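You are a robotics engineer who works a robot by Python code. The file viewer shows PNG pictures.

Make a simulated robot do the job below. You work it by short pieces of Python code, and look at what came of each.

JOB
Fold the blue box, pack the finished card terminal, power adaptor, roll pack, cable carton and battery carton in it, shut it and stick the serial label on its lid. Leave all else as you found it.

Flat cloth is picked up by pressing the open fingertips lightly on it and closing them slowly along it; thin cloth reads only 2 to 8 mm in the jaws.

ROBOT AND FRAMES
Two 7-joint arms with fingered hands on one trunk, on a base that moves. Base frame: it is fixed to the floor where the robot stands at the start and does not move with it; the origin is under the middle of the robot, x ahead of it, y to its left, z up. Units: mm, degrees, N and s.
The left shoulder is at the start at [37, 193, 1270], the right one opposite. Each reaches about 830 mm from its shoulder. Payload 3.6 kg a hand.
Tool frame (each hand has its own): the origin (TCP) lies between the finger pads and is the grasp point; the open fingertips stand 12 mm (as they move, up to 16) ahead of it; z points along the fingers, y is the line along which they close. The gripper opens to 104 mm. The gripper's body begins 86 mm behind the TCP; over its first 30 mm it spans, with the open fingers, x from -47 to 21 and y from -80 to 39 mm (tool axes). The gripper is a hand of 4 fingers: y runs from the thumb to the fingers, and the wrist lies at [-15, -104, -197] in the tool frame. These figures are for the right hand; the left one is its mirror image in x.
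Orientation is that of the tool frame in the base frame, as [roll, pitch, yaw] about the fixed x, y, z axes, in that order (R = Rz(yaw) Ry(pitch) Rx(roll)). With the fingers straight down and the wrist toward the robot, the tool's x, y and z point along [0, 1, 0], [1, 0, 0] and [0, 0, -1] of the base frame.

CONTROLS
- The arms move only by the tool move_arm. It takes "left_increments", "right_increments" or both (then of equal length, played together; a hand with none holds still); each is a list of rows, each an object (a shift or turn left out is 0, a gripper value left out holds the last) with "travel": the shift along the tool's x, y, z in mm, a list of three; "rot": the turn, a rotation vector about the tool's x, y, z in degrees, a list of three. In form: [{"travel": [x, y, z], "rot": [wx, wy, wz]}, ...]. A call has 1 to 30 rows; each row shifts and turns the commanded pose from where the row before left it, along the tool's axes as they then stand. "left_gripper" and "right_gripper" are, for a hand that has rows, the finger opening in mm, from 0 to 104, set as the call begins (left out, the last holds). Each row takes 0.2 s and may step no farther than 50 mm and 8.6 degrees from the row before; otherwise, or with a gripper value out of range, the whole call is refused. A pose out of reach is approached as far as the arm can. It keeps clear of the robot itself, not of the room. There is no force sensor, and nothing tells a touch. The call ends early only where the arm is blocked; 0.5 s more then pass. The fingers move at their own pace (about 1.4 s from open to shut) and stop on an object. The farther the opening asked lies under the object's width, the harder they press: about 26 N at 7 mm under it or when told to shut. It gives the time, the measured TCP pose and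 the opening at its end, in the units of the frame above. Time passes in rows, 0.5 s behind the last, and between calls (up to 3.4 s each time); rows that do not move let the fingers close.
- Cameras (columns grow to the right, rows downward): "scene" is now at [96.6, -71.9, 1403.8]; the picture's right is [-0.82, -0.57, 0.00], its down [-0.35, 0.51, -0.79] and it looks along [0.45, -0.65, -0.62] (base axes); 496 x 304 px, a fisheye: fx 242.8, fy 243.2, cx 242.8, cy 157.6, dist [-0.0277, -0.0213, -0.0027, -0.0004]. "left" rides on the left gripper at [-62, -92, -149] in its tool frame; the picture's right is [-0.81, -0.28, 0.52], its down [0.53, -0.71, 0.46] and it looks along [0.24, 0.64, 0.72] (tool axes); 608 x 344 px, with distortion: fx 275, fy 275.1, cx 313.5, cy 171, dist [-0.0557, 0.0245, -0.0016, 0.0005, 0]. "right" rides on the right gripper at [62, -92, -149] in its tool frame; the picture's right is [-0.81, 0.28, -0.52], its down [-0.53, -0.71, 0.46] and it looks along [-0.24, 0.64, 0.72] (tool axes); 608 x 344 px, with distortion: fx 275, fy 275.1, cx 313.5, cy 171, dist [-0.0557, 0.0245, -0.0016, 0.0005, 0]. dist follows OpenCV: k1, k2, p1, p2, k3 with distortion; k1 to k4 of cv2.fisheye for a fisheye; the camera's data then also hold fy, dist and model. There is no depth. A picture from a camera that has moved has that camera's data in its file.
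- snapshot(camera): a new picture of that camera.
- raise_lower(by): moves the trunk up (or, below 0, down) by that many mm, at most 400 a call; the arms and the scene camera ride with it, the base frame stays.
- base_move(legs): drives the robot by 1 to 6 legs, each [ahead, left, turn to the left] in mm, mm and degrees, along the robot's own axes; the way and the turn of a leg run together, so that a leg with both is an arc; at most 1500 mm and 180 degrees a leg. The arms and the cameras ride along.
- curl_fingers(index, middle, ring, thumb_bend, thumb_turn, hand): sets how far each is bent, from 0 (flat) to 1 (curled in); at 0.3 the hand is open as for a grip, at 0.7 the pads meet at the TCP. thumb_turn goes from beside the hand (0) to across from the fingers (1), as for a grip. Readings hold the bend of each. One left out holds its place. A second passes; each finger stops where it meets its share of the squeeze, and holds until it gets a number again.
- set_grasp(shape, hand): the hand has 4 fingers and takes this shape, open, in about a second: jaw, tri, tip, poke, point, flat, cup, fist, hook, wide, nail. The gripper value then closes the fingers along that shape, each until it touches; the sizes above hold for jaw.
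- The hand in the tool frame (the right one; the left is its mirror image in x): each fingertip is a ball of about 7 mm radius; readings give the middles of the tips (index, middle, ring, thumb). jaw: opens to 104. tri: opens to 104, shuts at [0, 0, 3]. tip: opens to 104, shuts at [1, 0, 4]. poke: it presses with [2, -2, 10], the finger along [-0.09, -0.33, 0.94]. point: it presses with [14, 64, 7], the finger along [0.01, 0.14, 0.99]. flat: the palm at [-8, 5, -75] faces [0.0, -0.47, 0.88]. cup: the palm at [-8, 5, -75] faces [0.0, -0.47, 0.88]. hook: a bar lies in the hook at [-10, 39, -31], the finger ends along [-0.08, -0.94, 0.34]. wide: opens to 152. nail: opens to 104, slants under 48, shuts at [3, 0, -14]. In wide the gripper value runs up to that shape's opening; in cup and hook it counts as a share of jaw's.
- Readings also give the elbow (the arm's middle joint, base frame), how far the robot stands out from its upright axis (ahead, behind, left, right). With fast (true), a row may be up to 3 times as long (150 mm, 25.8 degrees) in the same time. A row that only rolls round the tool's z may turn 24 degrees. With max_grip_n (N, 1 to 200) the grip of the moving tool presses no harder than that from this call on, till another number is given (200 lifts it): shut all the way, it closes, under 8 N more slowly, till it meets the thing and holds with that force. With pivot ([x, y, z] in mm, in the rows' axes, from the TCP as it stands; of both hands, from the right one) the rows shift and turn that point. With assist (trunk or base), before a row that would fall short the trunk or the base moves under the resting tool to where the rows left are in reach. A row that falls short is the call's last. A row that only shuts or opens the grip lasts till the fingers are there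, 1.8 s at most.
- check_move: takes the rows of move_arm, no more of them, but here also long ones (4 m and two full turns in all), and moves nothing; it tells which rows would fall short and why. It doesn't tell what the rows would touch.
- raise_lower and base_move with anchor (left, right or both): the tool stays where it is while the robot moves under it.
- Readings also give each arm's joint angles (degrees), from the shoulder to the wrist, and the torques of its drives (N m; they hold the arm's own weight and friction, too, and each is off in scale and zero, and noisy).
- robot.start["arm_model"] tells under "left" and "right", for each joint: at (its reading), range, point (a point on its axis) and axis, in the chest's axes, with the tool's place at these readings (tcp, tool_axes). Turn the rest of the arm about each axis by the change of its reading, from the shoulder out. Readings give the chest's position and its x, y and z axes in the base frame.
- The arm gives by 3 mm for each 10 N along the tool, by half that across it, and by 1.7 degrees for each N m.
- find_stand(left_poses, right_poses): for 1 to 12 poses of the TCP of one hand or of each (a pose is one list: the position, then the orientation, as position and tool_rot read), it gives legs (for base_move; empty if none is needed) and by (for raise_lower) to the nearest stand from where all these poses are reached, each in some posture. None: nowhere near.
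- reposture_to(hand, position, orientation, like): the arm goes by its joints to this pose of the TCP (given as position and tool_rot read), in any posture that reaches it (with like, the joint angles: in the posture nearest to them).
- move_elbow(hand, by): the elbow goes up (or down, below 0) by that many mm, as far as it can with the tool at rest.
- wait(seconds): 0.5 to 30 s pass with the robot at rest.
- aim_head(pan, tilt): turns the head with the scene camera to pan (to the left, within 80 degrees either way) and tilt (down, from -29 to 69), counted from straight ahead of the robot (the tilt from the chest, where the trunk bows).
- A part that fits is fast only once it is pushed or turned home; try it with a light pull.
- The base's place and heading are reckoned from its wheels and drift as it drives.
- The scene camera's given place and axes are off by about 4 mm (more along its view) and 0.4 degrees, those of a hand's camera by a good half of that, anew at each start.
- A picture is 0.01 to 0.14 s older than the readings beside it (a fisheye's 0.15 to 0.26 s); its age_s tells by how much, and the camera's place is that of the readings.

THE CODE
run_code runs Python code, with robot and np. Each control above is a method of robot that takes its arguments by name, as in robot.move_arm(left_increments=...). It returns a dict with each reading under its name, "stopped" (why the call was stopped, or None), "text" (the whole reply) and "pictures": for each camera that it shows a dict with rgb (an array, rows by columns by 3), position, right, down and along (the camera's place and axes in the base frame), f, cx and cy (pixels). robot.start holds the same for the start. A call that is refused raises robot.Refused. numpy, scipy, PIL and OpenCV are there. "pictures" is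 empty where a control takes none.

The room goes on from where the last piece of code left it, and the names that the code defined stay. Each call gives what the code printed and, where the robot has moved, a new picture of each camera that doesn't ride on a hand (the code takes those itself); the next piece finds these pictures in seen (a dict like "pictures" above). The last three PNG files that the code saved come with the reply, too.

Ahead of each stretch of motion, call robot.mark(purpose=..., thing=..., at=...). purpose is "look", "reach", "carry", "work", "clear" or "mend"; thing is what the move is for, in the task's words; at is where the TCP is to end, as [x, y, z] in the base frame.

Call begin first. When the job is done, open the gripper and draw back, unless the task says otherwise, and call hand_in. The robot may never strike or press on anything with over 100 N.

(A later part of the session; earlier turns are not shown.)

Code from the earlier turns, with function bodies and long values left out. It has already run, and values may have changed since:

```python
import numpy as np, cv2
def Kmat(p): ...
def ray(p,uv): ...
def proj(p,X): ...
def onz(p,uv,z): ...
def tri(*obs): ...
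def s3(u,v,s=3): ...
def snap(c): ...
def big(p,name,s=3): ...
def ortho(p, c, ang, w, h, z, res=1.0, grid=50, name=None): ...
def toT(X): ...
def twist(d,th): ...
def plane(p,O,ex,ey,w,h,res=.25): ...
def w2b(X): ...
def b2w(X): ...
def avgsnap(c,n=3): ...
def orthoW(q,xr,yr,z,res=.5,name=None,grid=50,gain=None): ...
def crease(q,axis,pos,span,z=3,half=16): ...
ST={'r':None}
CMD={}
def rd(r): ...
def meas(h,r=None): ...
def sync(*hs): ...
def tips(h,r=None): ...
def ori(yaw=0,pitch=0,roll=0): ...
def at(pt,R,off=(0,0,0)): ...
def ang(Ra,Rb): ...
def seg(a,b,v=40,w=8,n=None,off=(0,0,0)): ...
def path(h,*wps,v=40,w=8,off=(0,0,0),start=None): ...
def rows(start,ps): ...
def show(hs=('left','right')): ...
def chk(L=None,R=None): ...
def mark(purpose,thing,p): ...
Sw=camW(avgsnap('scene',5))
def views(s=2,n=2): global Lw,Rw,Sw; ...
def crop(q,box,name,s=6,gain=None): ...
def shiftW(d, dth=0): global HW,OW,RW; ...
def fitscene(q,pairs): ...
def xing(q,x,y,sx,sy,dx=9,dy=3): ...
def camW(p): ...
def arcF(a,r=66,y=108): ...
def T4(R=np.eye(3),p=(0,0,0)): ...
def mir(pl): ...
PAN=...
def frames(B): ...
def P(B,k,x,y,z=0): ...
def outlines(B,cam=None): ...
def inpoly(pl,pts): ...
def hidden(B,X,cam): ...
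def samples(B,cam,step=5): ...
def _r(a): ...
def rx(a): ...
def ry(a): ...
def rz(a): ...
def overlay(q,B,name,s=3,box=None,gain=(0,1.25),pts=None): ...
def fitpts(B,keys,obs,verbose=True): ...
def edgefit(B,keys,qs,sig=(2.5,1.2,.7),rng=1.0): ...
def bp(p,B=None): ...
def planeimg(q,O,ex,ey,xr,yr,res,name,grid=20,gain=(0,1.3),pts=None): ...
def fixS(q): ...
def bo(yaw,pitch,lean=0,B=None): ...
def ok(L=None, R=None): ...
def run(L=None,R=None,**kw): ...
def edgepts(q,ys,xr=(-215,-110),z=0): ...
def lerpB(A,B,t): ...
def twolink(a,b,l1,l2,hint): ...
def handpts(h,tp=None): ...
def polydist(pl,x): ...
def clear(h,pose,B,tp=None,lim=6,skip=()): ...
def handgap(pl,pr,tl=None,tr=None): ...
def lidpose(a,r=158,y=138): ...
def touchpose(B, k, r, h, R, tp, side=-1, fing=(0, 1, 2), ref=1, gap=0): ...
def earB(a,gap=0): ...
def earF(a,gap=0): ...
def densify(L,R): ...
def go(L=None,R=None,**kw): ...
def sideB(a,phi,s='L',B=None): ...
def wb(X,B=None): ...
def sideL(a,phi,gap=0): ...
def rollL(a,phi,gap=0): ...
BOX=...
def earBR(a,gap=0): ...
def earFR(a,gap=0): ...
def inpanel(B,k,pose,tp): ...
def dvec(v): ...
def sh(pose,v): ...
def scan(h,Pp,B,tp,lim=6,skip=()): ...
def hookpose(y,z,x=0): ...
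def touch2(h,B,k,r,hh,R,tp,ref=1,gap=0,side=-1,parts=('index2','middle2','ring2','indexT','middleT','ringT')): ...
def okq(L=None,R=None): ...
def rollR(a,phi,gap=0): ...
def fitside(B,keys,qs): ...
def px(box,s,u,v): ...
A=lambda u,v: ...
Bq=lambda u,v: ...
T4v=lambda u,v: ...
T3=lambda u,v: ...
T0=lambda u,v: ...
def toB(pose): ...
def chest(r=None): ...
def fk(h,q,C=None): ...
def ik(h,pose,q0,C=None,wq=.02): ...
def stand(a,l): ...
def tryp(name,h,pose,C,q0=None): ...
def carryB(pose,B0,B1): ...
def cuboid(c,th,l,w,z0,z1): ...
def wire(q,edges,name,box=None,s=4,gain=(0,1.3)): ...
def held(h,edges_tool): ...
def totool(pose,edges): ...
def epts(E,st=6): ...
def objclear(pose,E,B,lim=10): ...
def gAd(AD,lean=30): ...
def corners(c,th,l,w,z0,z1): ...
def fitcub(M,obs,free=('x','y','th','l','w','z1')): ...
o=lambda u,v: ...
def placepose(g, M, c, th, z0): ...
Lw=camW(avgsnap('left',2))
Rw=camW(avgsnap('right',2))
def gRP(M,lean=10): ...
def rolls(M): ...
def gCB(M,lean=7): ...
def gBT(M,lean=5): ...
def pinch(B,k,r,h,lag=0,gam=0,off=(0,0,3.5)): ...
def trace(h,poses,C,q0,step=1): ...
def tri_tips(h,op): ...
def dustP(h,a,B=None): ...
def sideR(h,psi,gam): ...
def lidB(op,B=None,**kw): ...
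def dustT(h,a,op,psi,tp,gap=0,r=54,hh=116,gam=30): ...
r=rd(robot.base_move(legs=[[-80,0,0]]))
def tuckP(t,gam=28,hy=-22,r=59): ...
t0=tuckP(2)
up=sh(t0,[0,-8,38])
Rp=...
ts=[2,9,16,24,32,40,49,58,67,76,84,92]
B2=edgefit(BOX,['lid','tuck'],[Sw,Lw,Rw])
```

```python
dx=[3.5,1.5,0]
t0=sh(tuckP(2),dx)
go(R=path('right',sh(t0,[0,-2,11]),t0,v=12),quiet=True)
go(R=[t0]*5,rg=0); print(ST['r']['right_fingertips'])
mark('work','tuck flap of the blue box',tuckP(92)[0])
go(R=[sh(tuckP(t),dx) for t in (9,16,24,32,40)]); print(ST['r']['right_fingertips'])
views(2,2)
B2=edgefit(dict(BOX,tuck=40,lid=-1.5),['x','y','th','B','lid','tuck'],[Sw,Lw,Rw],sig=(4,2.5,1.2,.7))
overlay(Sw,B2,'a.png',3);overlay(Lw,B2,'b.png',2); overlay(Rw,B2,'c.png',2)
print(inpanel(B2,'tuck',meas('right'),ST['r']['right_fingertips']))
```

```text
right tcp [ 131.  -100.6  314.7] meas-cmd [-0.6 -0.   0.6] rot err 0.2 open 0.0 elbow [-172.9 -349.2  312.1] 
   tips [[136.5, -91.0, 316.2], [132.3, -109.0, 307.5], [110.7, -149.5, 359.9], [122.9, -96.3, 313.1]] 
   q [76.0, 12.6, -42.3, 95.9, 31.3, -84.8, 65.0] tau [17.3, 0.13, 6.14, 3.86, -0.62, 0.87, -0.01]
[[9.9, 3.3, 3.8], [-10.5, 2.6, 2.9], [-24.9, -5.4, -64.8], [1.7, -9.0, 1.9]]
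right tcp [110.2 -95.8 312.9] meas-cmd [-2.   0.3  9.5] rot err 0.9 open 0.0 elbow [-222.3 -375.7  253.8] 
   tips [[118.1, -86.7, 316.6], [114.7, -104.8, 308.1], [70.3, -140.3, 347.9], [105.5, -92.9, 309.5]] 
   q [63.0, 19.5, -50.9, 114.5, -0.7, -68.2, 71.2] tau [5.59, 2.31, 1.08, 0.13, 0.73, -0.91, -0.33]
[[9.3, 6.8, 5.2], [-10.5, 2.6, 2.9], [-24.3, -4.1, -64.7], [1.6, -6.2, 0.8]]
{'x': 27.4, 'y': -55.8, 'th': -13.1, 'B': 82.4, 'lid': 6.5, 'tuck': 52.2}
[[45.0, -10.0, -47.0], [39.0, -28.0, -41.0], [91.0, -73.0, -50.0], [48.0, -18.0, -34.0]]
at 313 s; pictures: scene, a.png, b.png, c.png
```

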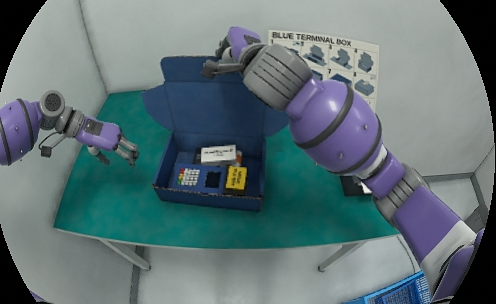

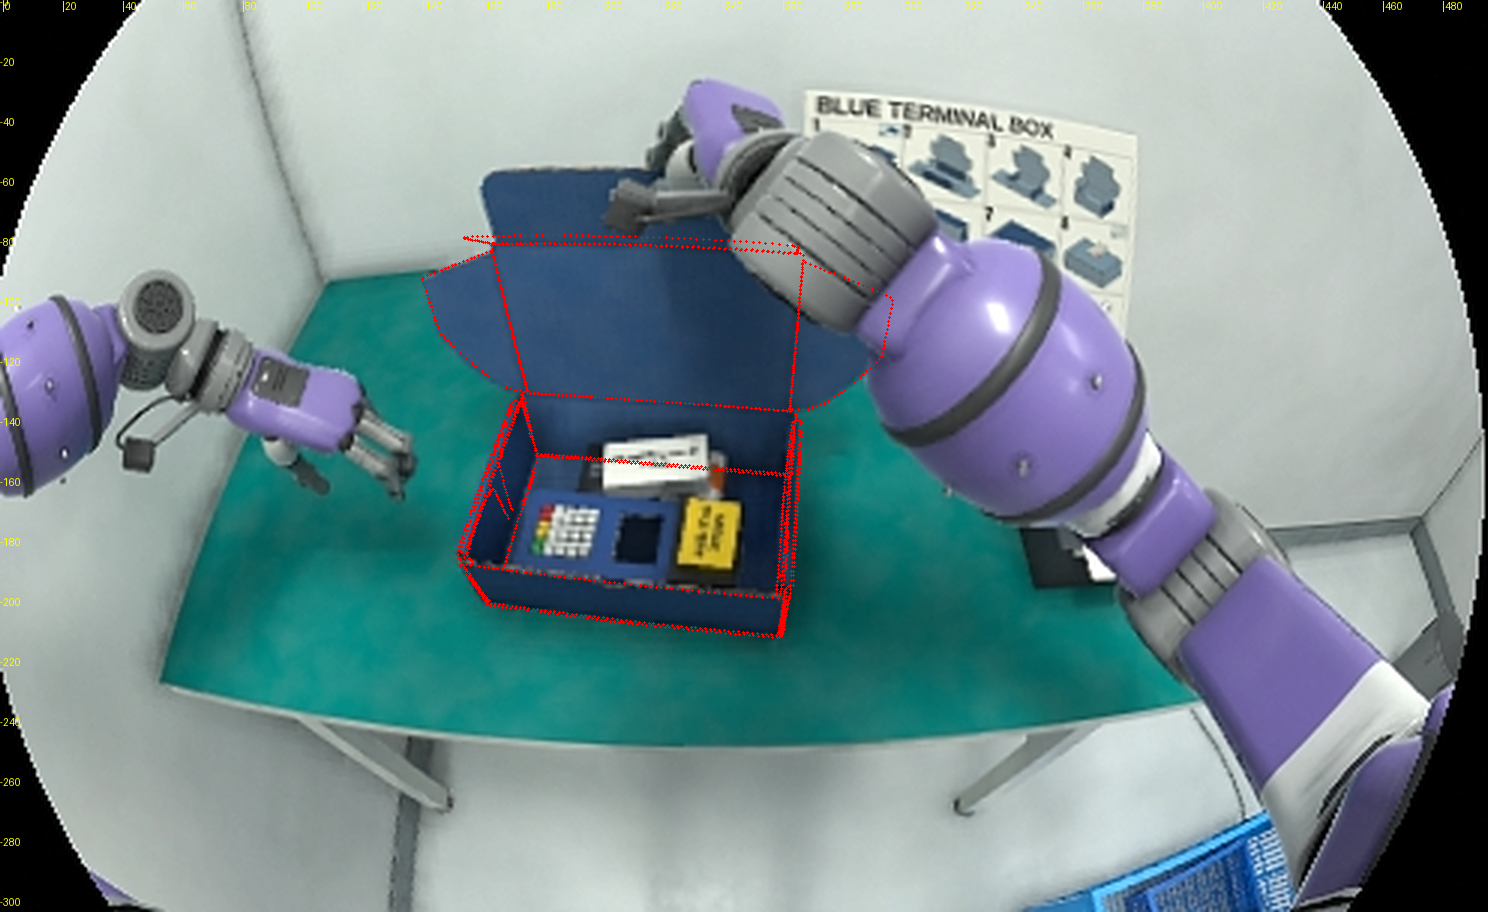

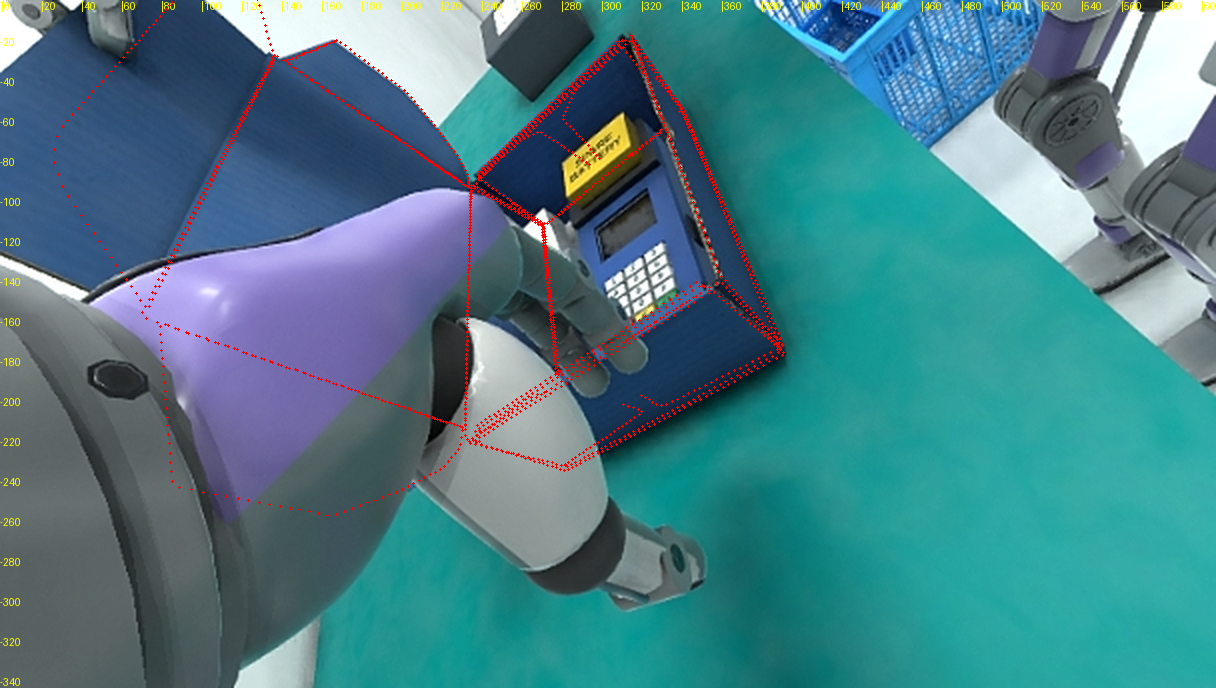

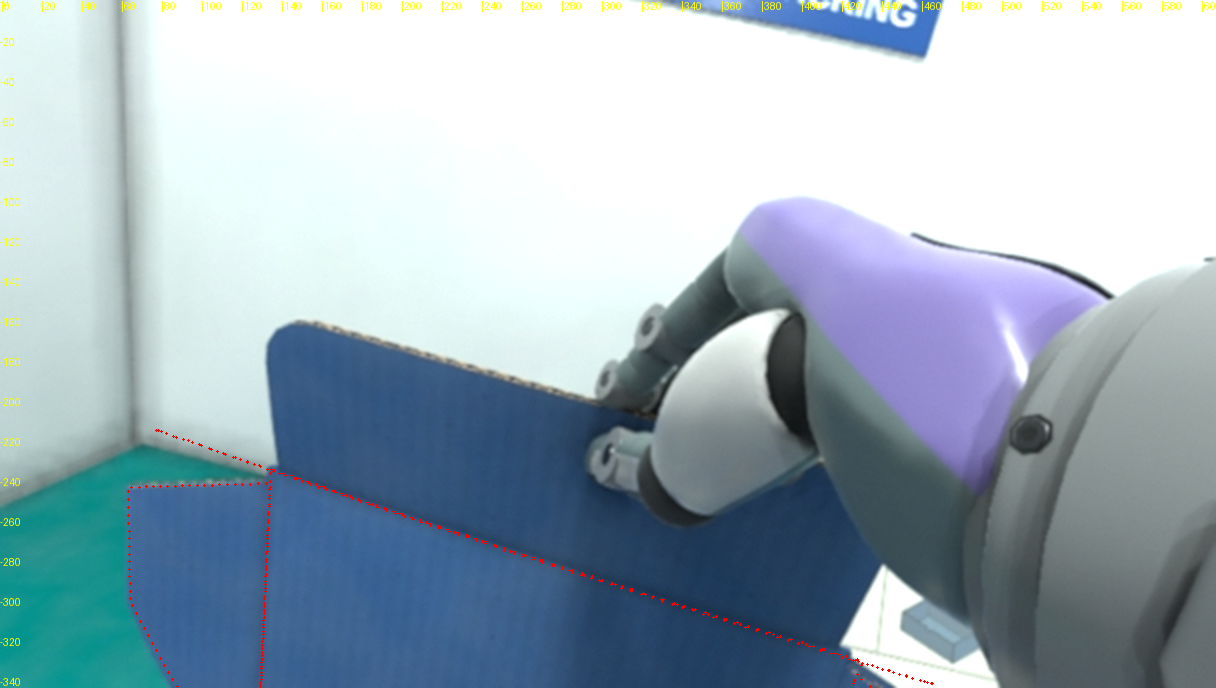

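```python
B2=edgefit(dict(BOX,tuck=14,lid=6),['B','lid','tuck'],[Sw,Lw,Rw],sig=(2.5,1.2,.7))
overlay(Rw,B2,'c.png',4,box=(100,120,400,344)); overlay(Lw,B2,'b.png',4,box=(0,0,260,170))
print(inpanel(B2,'tuck',meas('right'),ST['r']['right_fingertips']))
C=P(B2,'tuck',0,-22); H=P(B2,'lid',0,-22); G=meas('right')[0]; print(wb(C),wb(H),wb(G), 'offset',np.linalg.norm(np.cross(C-H,(G-H)/np.linalg.norm(G-H))))
```

```text
{'B': 82.1, 'lid': 6.8, 'tuck': 12.8}
[[64.0, -12.0, -8.0], [56.0, -30.0, -7.0], [102.0, -75.0, 20.0], [59.0, -20.0, 4.0]]
[101.  -22.  252.2] [ 97.7 -22.   82.2] [ 89.9 -22.3 312.9] offset 9.011503284052957
at 313 s; pictures: c.png, b.png
```

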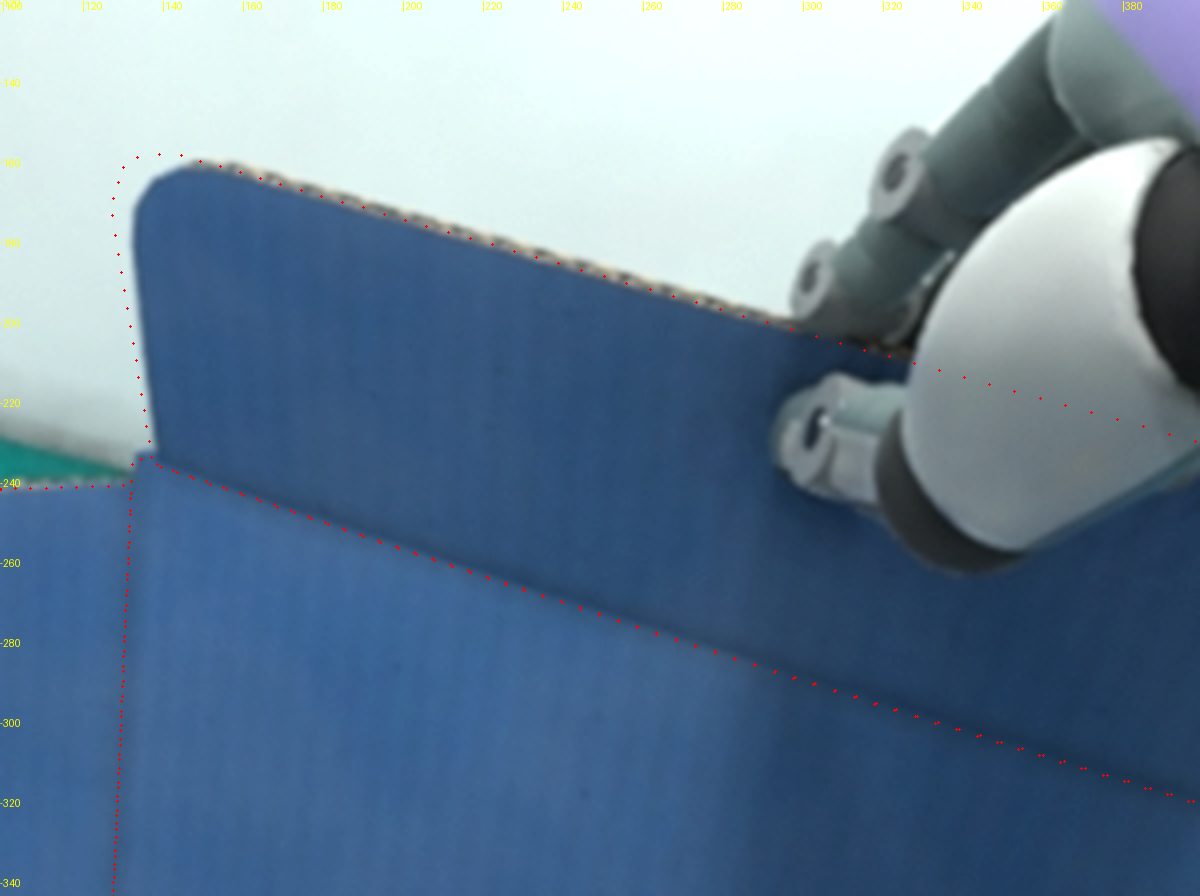

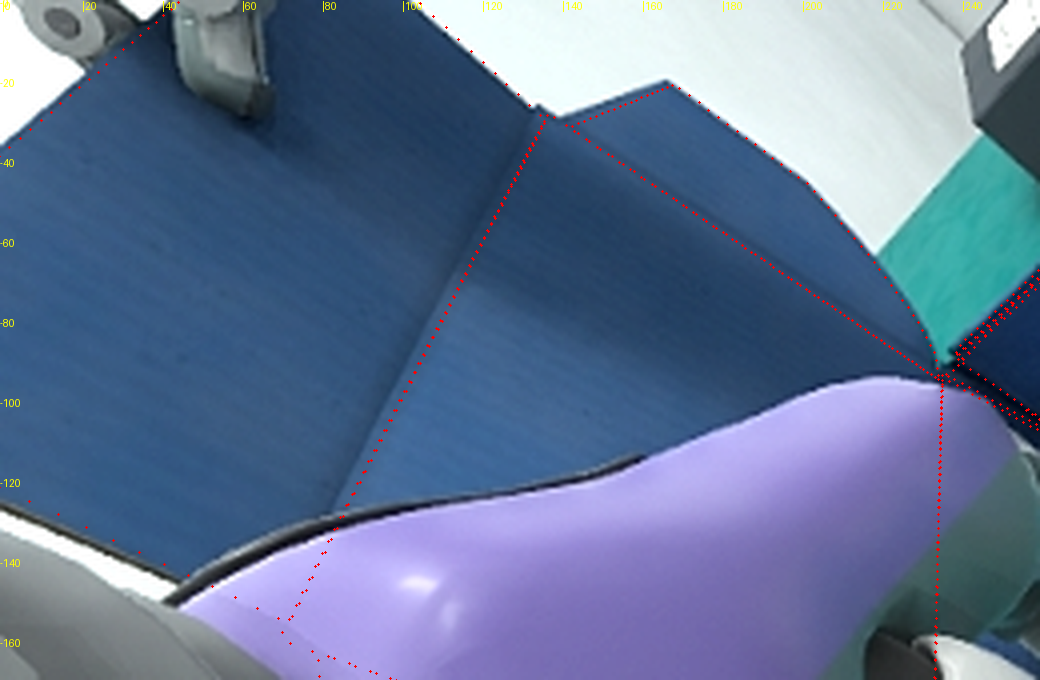

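```python
Rk=CMD['right'][1]
x1=(sh(tuckP(45),[12,2,0])[0],Rk); x2=(sh(tuckP(50),[14,2,0])[0],Rk)
go(R=[x1,x2,x2]); print(ST['r']['right_fingertips'])
views(2,2)
best=None
for t,l in ((15,3),(30,-1),(50,-6)):
    b=edgefit(dict(BOX,B=82.5,tuck=t,lid=l),['B','lid','tuck'],[Sw,Lw,Rw],sig=(2.5,1.2,.7)); print(inpanel(b,'tuck',meas('right'),ST['r']['right_fingertips']))
```

```text
right tcp [117.  -99.8 309.6] meas-cmd [-1.7 -2.7 12.2] rot err 1.2 open 0.0 elbow [-225.5 -376.4  252.1] 
   tips [[125.6, -89.4, 314.0], [123.7, -108.5, 305.8], [76.8, -144.2, 344.3], [113.5, -95.6, 307.2]] 
   q [62.9, 19.5, -50.7, 112.8, -1.0, -66.3, 71.2] tau [3.66, 1.47, -1.02, -0.6, 1.43, -1.05, -0.37]
[[10.7, 7.4, 5.6], [-9.9, 4.8, 3.6], [-24.3, -4.1, -64.7], [3.1, -4.9, 1.1]]
{'B': 82.5, 'lid': 3.3, 'tuck': 19.2}
[[62.0, -13.0, -10.0], [53.0, -32.0, -10.0], [100.0, -77.0, 16.0], [58.0, -21.0, 2.0]]
{'B': 82.0, 'lid': 4.0, 'tuck': 19.0}
[[62.0, -13.0, -10.0], [53.0, -32.0, -10.0], [100.0, -77.0, 16.0], [58.0, -21.0, 2.0]]
{'B': 87.5, 'lid': -6.0, 'tuck': 25.0}
[[64.0, -13.0, -7.0], [55.0, -32.0, -7.0], [103.0, -77.0, 19.0], [60.0, -21.0, 5.0]]
at 314 s; pictures: scene, a.png, b.png, c.png
```

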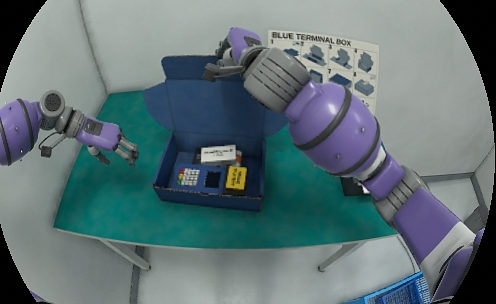

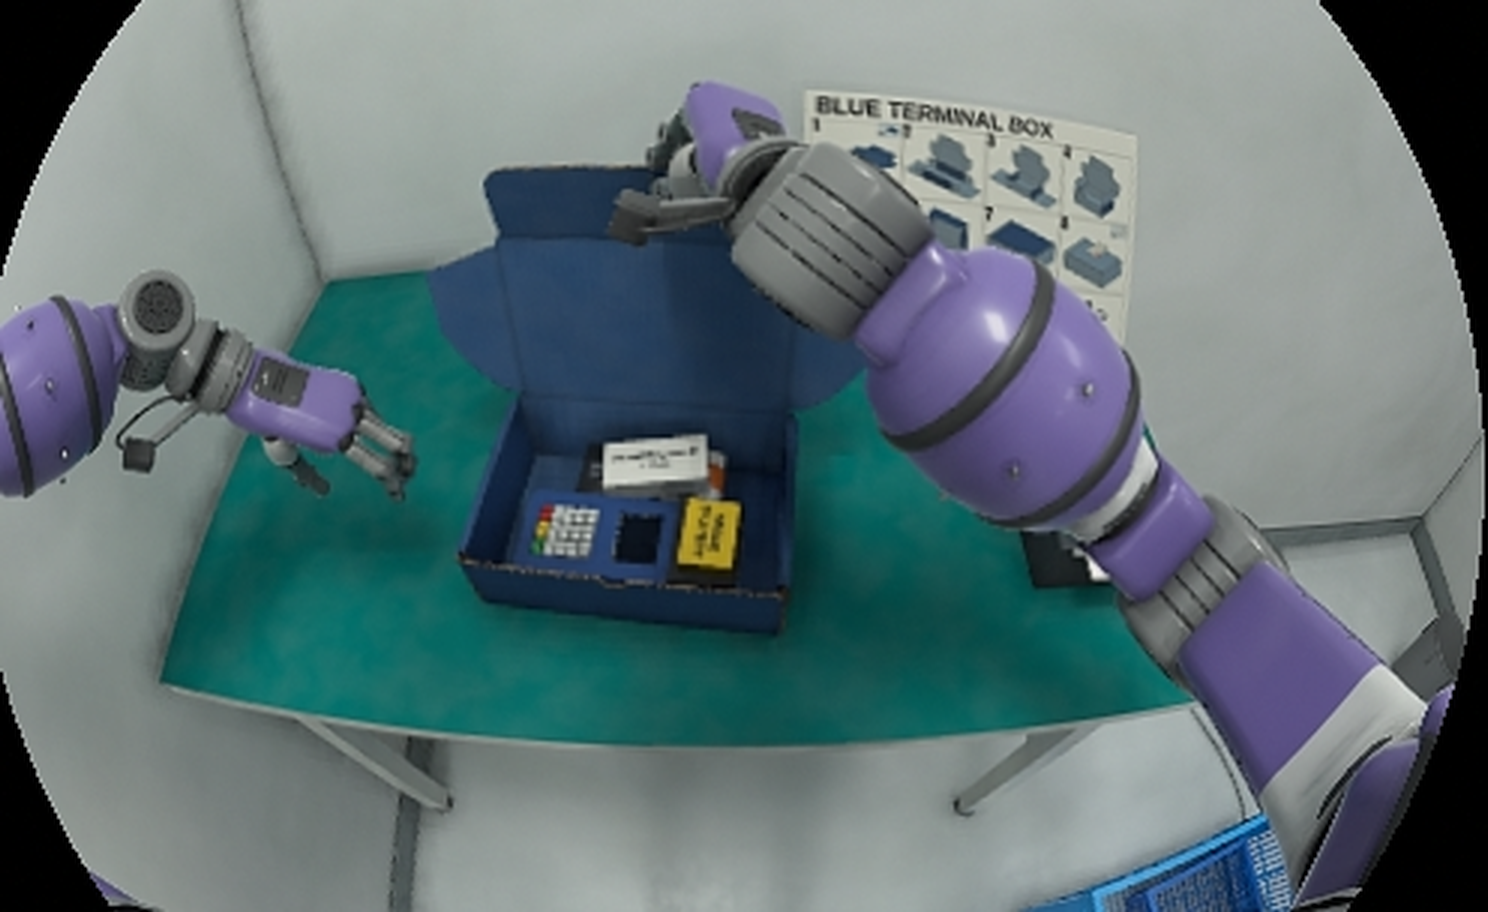

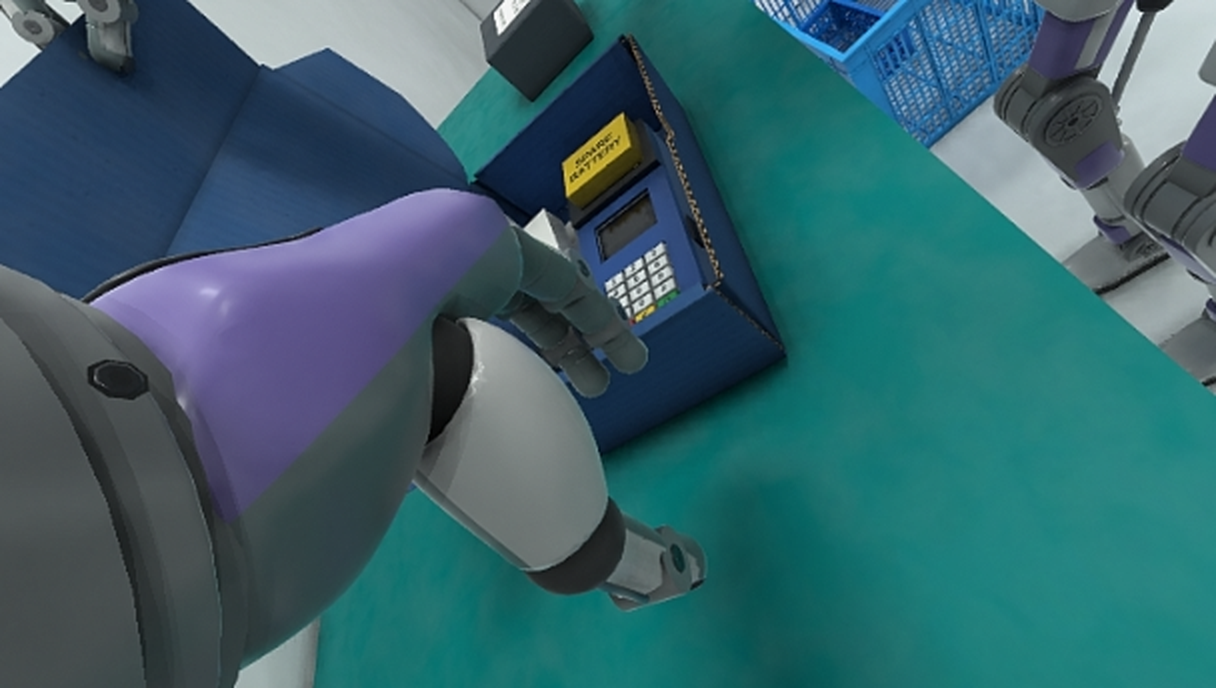

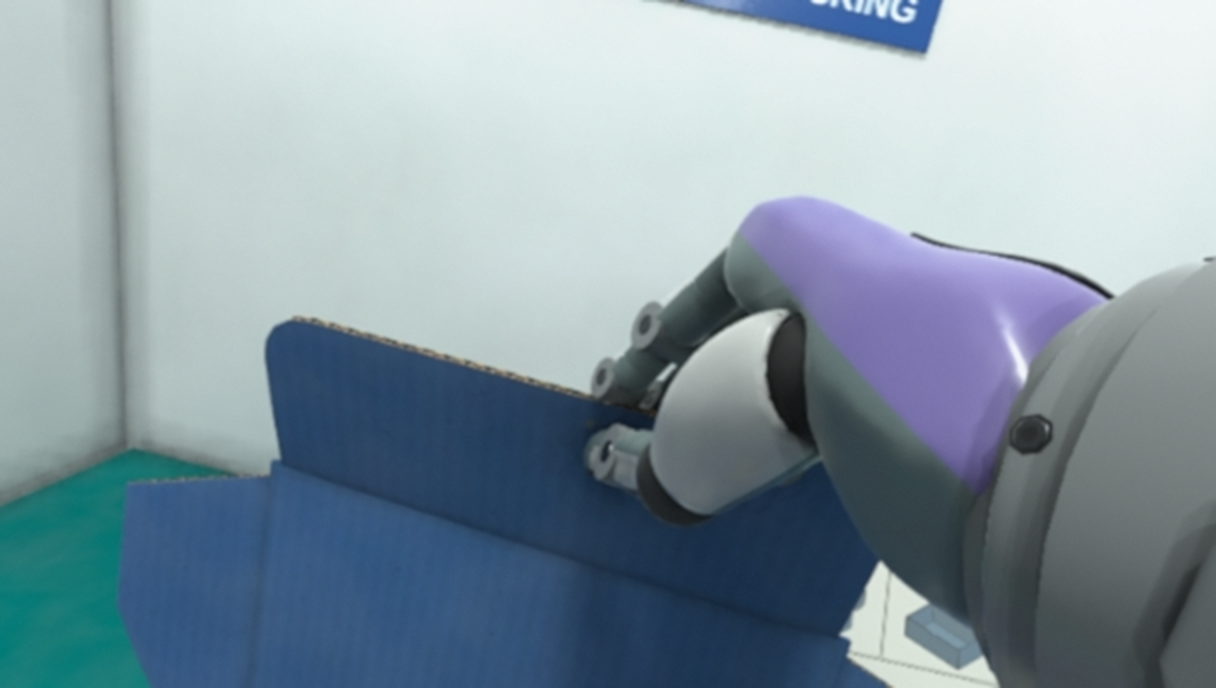

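```python
go(R=[sh(tuckP(t),[d,1,0]) for t,d in ((56,13),(62,11),(68,9),(74,7),(80,5))]); print(ST['r']['right_fingertips'])
views(2,2)
for t,l in ((50,-3),(75,-6)):
    b=edgefit(dict(BOX,B=82.5,tuck=t,lid=l),['B','lid','tuck'],[Sw,Lw,Rw],sig=(4,2.5,1.2,.7)); print(inpanel(b,'tuck',meas('right'),ST['r']['right_fingertips']))
overlay(Lw,b,'b.png',2); overlay(Rw,b,'c.png',2)
```

```text
right tcp [101.3 -94.5 280.3] meas-cmd [-3.   0.3  7.3] rot err 0.9 open 0.0 elbow [-283.6 -374.5  202.2] 
   tips [[106.2, -85.2, 285.2], [109.5, -103.4, 280.6], [50.6, -136.4, 302.1], [98.4, -91.0, 275.5]] 
   q [48.4, 20.6, -53.8, 112.0, -38.5, -47.3, 82.2] tau [6.4, 0.66, 2.39, 1.16, 0.18, -0.33, 0.02]
[[9.2, 5.6, 4.5], [-9.9, 5.8, 3.9], [-24.3, -4.1, -64.7], [2.6, -6.0, 1.1]]
{'B': 84.1, 'lid': -8.6, 'tuck': 71.6}
[[66.0, -13.0, -3.0], [57.0, -30.0, -3.0], [111.0, -75.0, 6.0], [66.0, -20.0, 9.0]]
{'B': 82.3, 'lid': -4.8, 'tuck': 71.2}
[[62.0, -13.0, -5.0], [54.0, -30.0, -5.0], [108.0, -75.0, 2.0], [63.0, -20.0, 6.0]]
at 316 s; pictures: scene, a.png, b.png, c.png
```

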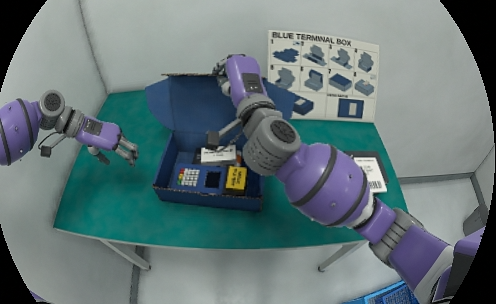

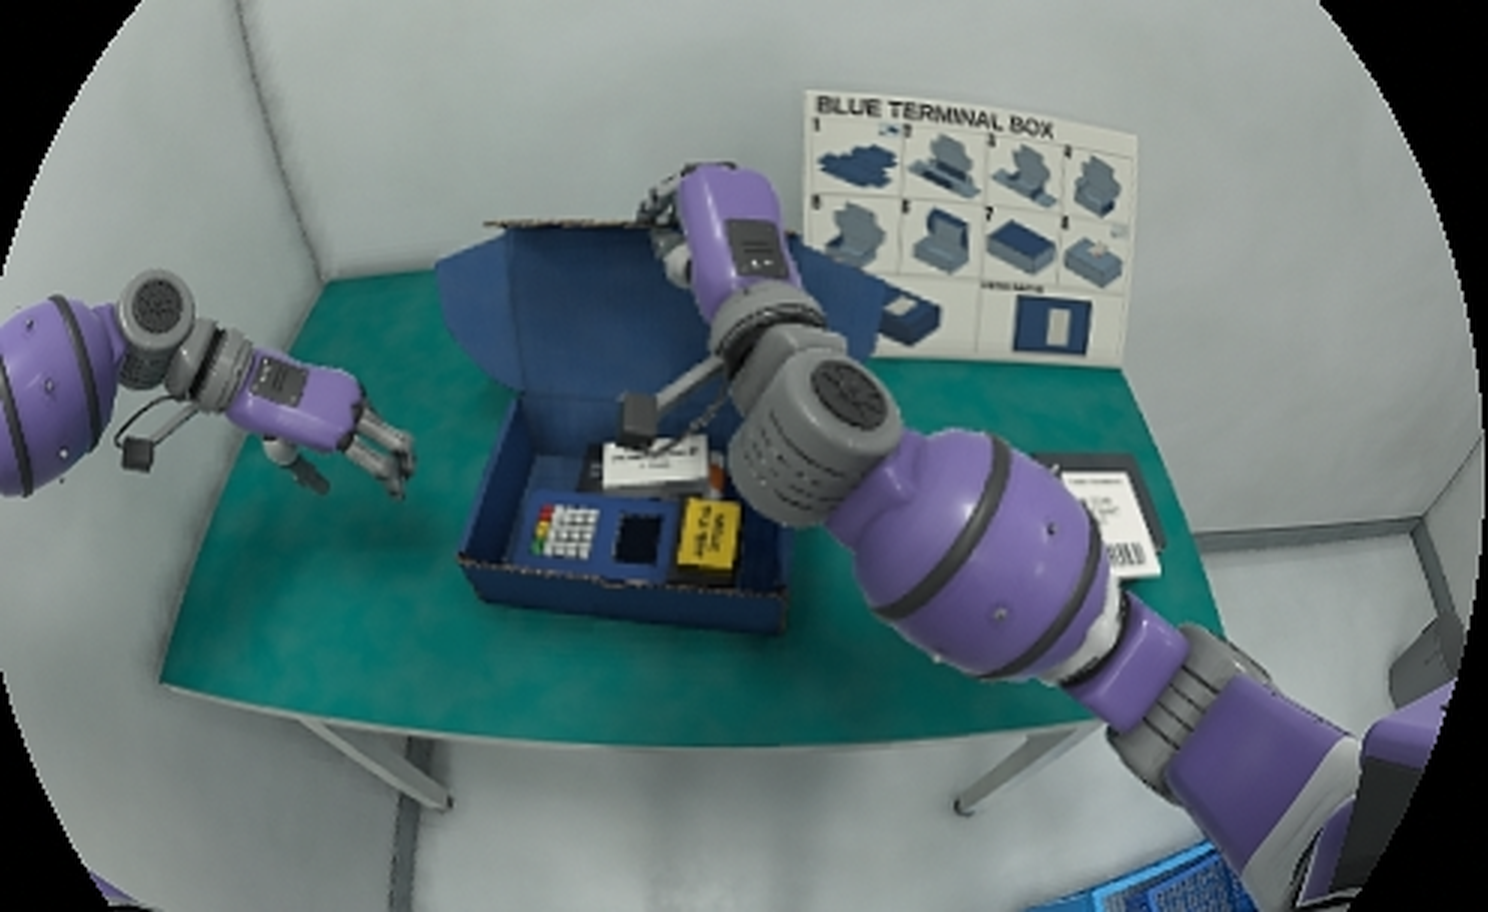

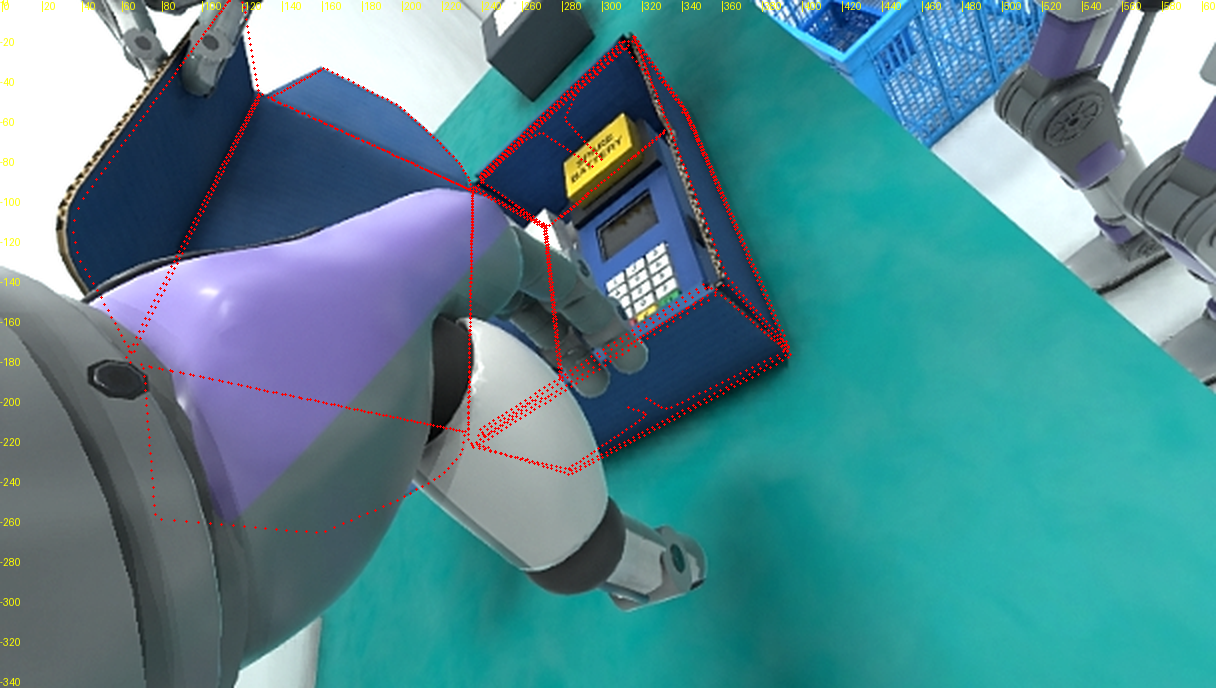

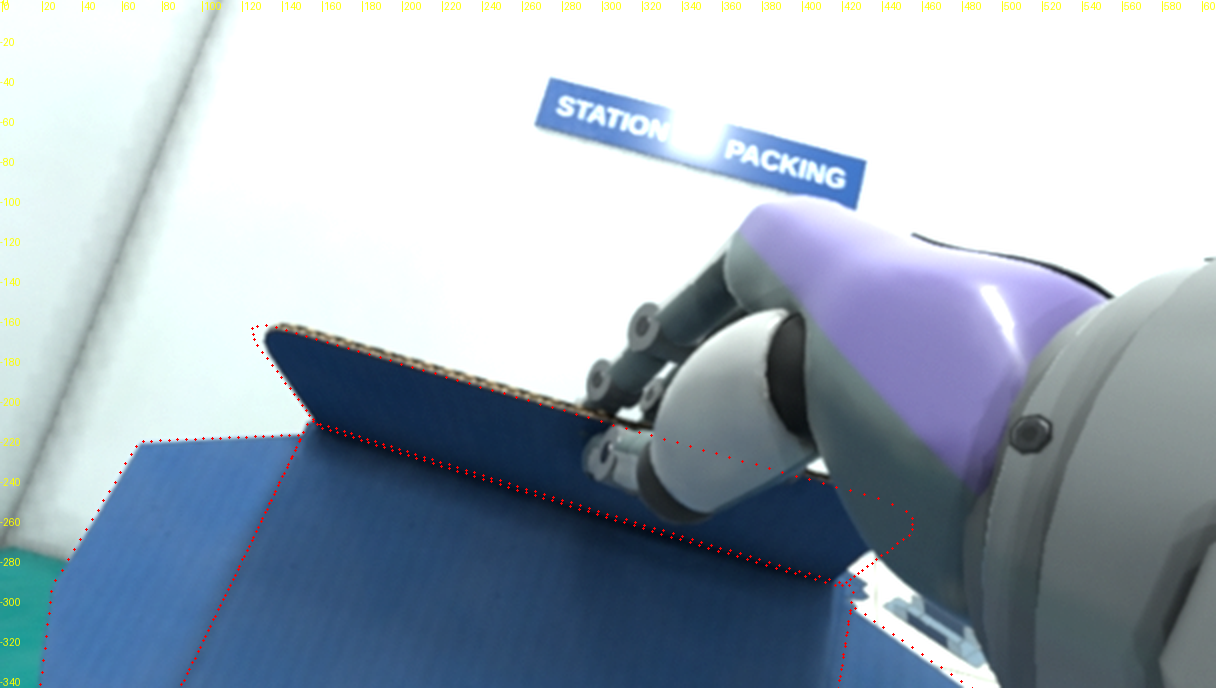

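```python
import inspect
print(BOX); print(PAN)
views()
```

```text
{'x': 27.5, 'y': -54, 'th': -12.9, 'z': 0, 'rx': 0, 'ry': 0, 'F': 86, 'B': 83.1, 'FL': 90, 'FR': 90, 'BL': 90, 'BR': 90, 'lid': 3.3, 'tuck': 2, 'DL': 2, 'DR': 2, 'OL': np.float64(88.80000000000001), 'SL': 90, 'IL': 90, 'OR': 89, 'SR': 90, 'IR': 90}
{'base': (None, None, 0, [(-86.5, -133), (86.5, -133), (86.5, 133), (-86.5, 133)]), 'F': ('base', (-86.5, 0), 180, [(0, -130), (81.5, -130), (81.5, 130), (0, 130)]), 'B': ('base', (86.5, 0), 0, [(0, -130), (81.5, -130), (81.5, 130), (0, 130)]), 'FL': ('F', (0, -130), -90, [(0, 3), (80, 3), (82.5, 6), (82.5, 64), (60, 75), (0, 79)]), 'FR': ('F', (0, 130), 90, [(0, -79), (60, -75), (82.5, -64), (82.5, -6), (80, -3), (0, -3)]), 'BL': ('B', (0, 130), 90, [(0, -79), (60, -75), (82.5, -64), (82.5, -6), (80, -3), (0, -3)]), 'BR': ('B', (0, -130), -90, [(0, 3), (80, 3), (82.5, 6), (82.5, 64), (60, 75), (0, 79)]), 'lid': ('B', (81.5, 0), 0, [(0, -123), (170, -123), (170, 123), (0, 123)]), 'tuck': ('lid', (170, 0), 0, [(0, -118), (62, -118), (73, -113), (77, -103), (77, 103), (73, 113), (62, 118), (0, 118)]), 'DL': ('lid', (0, 123), 90, [(0, -163), (72, -138), (72, -75), (52, -42), (32, -16), (15, -4), (0, -2)]), 'DR': ('lid', (0, -123), -90, [(0, 2), (15, 4), (32, 16), (52, 42), (72, 75), (72, 138), (0, 163)]), 'OL': ('base', (0, 133), 90, [(0, -87.5), (81, -87.5), (81, 87.5), (0, 87.5)]), 'SL': ('OL', (81, 0), 0, [(0, -84), (7, -84), (7, 84), (0, 84)]), 'IL': ('SL', (7, 0), 0, [(0, -84), (79, -81), (79, 81), (0, 84)]), 'OR': ('base', (0, -133), -90, [(0, -87.5), (81, -87.5), (81, 87.5), (0, 87.5)]), 'SR': ('OR', (81, 0), 0, [(0, -84), (7, -84), (7, 84), (0, 84)]), 'IR': ('SR', (7, 0), 0, [(0, -84), (79, -81), (79, 81), (0, 84)])}
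at 316 s; pictures: a.png, b.png, c.png
```

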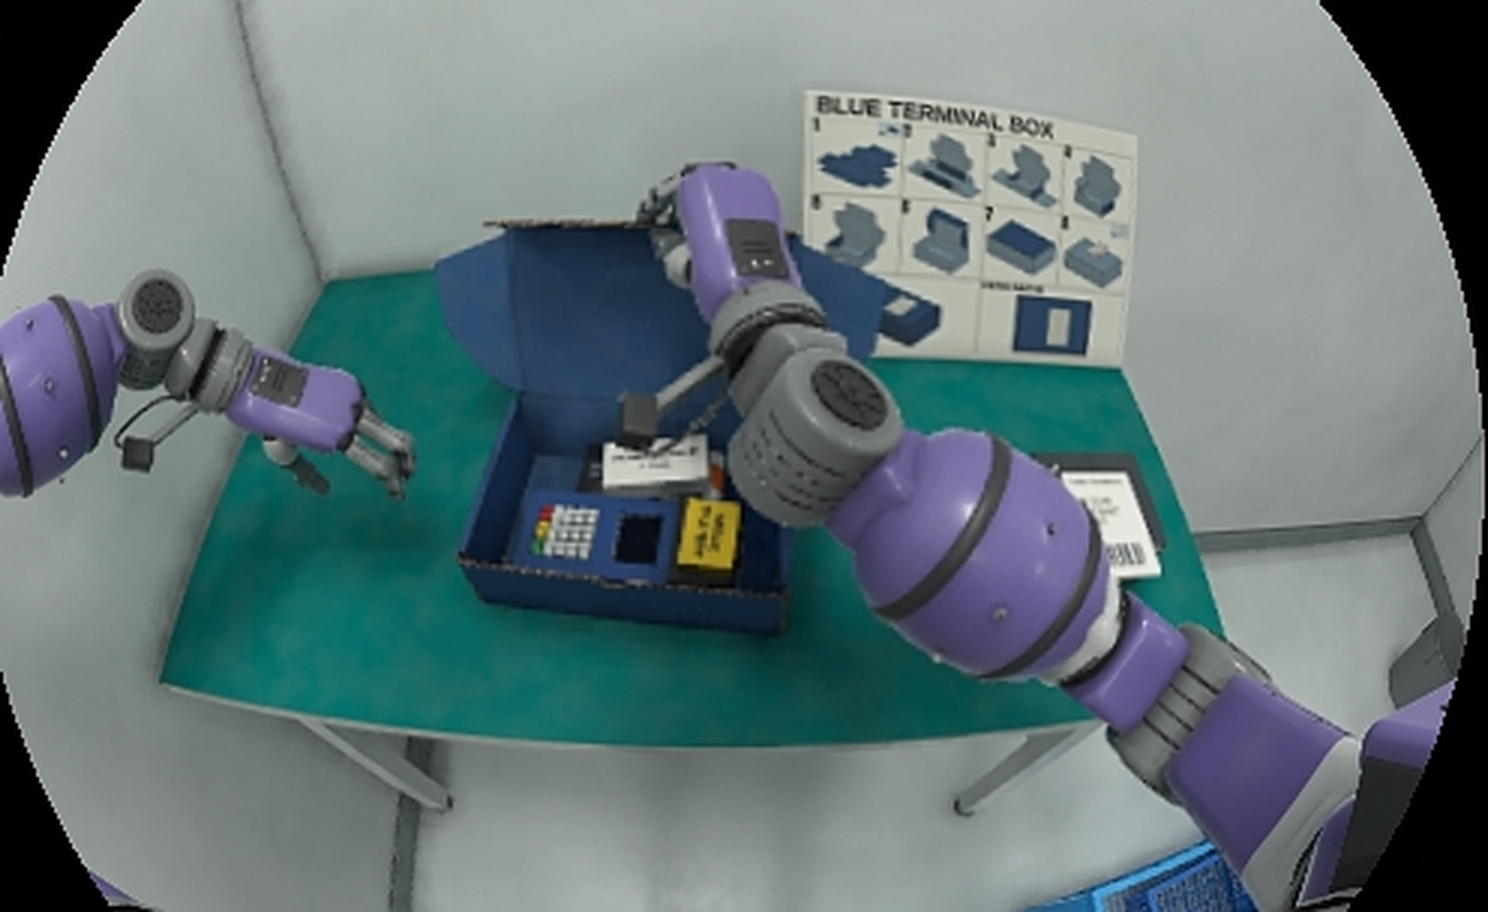

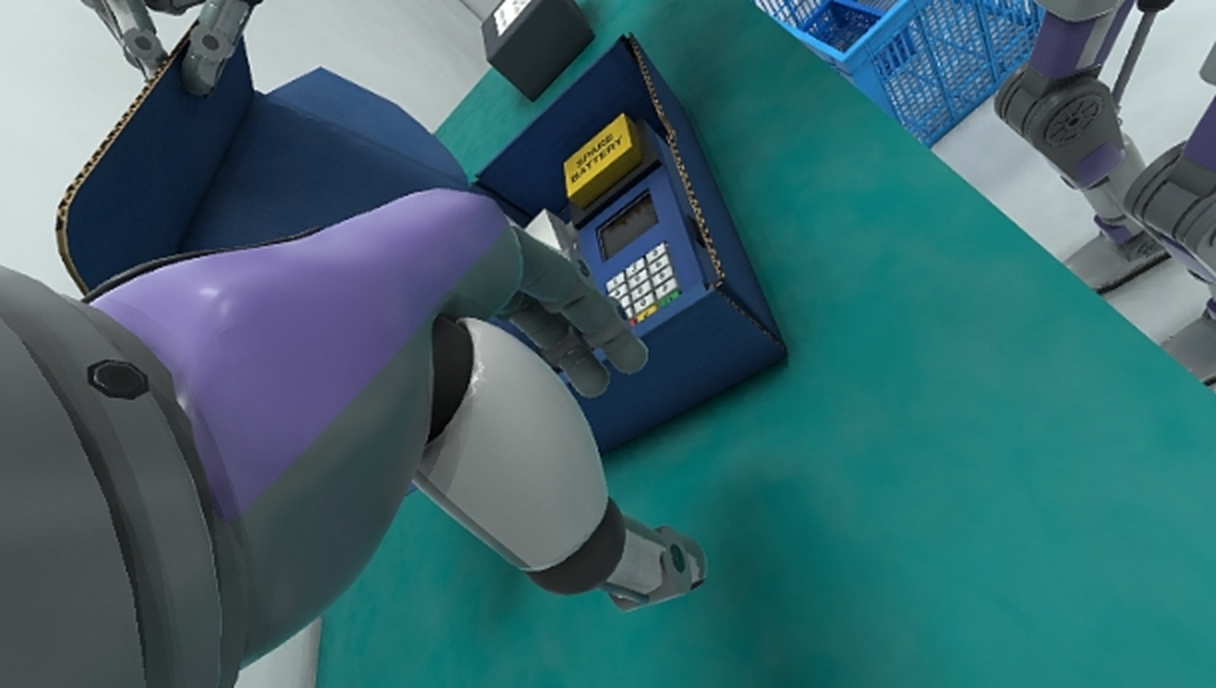

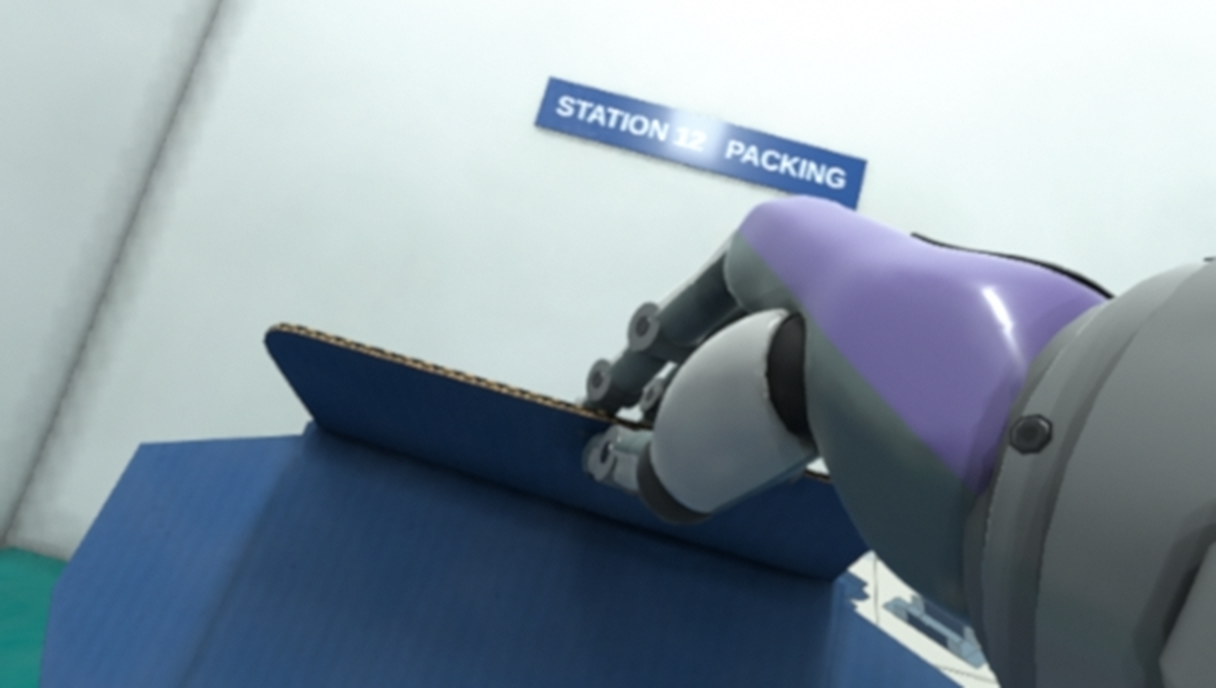

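```python
def tuckP2(t,gam=28,hy=-22,r=59):
    return sh(pinch(dict(BOX,tuck=t,lid=np.interp(t,[2,92,120],[BOX['lid'],-8,-8])),'tuck',r,hy,np.interp(t,[2,9,40,92,120],[-6,-12,-2,15,28]),gam),[5,1,0])
PR=[tuckP2(t) for t in (84,89,94,99,104,109,114,119)]
for p in PR: print(wb(p[0]).round(1),p[1][:,2].round(2))
print(wb(CMD['right'][0]).round(1), wb(meas('right')[0]).round(1))
print(okq(R=PR))
scan('right',PR,dict(BOX,tuck=110,lid=-6),tri_tips('right',0),lim=15,skip=())
```

```text
[ 84.  -22.6 269.2] [ 0.8  0.3 -0.5]
[ 84.4 -22.6 264.3] [ 0.8  0.3 -0.4]
[ 84.3 -22.6 259.2] [ 0.9  0.3 -0.4]
[ 83.5 -22.6 254. ] [ 0.9  0.3 -0.4]
[ 83.1 -22.6 248.8] [ 0.9  0.3 -0.3]
[ 83.2 -22.6 243.5] [ 0.9  0.3 -0.3]
[ 83.8 -22.6 238.2] [ 0.9  0.3 -0.2]
[ 84.8 -22.6 233. ] [ 0.9  0.3 -0.2]
[ 84.  -22.6 273. ] [ 80.9 -23.  280.3]
ok
right 0 [ 84. -23. 269.] {'thumb2/tuck': 12, 'thumbT/tuck': 11}
right 1 [ 84. -23. 264.] {'middleT/tuck': 14, 'thumb2/tuck': 6, 'thumbT/tuck': 6}
right 2 [ 84. -23. 259.] {'indexT/tuck': 15, 'middleT/tuck': 10, 'thumb2/tuck': 0, 'thumbT/tuck': 1}
right 3 [ 83. -23. 254.] {'indexT/tuck': 10, 'middle2/tuck': 13, 'middleT/tuck': 5, 'thumb2/tuck': -6, 'thumbT/tuck': -4}
right 4 [ 83. -23. 249.] {'index2/tuck': 14, 'indexT/tuck': 5, 'middle2/tuck': 8, 'middleT/tuck': 1, 'ring2/tuck': 15, 'ringT/tuck': 14, 'thumb2/tuck': -9, 'thumbT/tuck': -7}
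right 5 [ 83. -23. 243.] {'index2/tuck': 8, 'indexT/tuck': -1, 'middle2/tuck': 3, 'middleT/tuck': -4, 'ring2/tuck': 8, 'ringT/tuck': 9, 'thumb2/tuck': -3, 'thumbT/tuck': -2}
right 6 [ 84. -23. 238.] {'index2/tuck': 3, 'indexT/tuck': -6, 'middle2/tuck': -2, 'middleT/tuck': -8, 'ring1/tuck': 14, 'ring2/tuck': 2, 'ringT/tuck': 4, 'thumb2/tuck': 3, 'thumbT/tuck': 3}
right 7 [ 85. -23. 233.] {'index2/tuck': -3, 'indexT/tuck': -6, 'middle1/tuck': 9, 'middle2/tuck': -8, 'middleT/tuck': -7, 'ring1/tuck': 8, 'ring2/tuck': -3, 'ringT/tuck': 1, 'thumb2/tuck': 9, 'thumbT/tuck': 8}
at 316 s; pictures: scene
```

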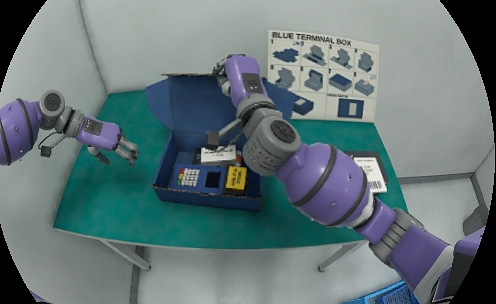

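```python
mark('work','tuck flap of the blue box',PR[5][0])
go(R=PR[:6])
views()
B1=edgefit(dict(BOX,lid=-5,tuck=98,B=82.4),['tuck','lid','B','x','y','th'],[Sw,Lw,Rw])
print(wb(CMD['right'][0]).round(1), wb(meas('right')[0]).round(1))
overlay(Sw,B1,'a.png',3);overlay(Lw,B1,'b.png',2);overlay(Rw,B1,'c.png',2)
```

```text
right tcp [103.7 -94.6 249.4] meas-cmd [0.2 0.  5.9] rot err 1.3 open 0.0 elbow [-314.6 -354.3  178.4] 
   tips [[108.4, -91.8, 254.6], [111.8, -104.0, 253.1], [48.5, -135.1, 259.3], [103.8, -93.0, 242.1]] 
   q [40.8, 18.1, -53.3, 99.6, -82.6, -36.9, 111.7] tau [5.21, 0.47, 1.7, 1.44, 0.6, 0.09, 0.15]
{'tuck': 102.7, 'lid': -8.8, 'B': 82.4, 'x': 27.2, 'y': -56.2, 'th': -12.8}
[ 83.2 -22.6 243.5] [ 83.4 -22.6 249.4]
at 317 s; pictures: scene, a.png, b.png, c.png
```

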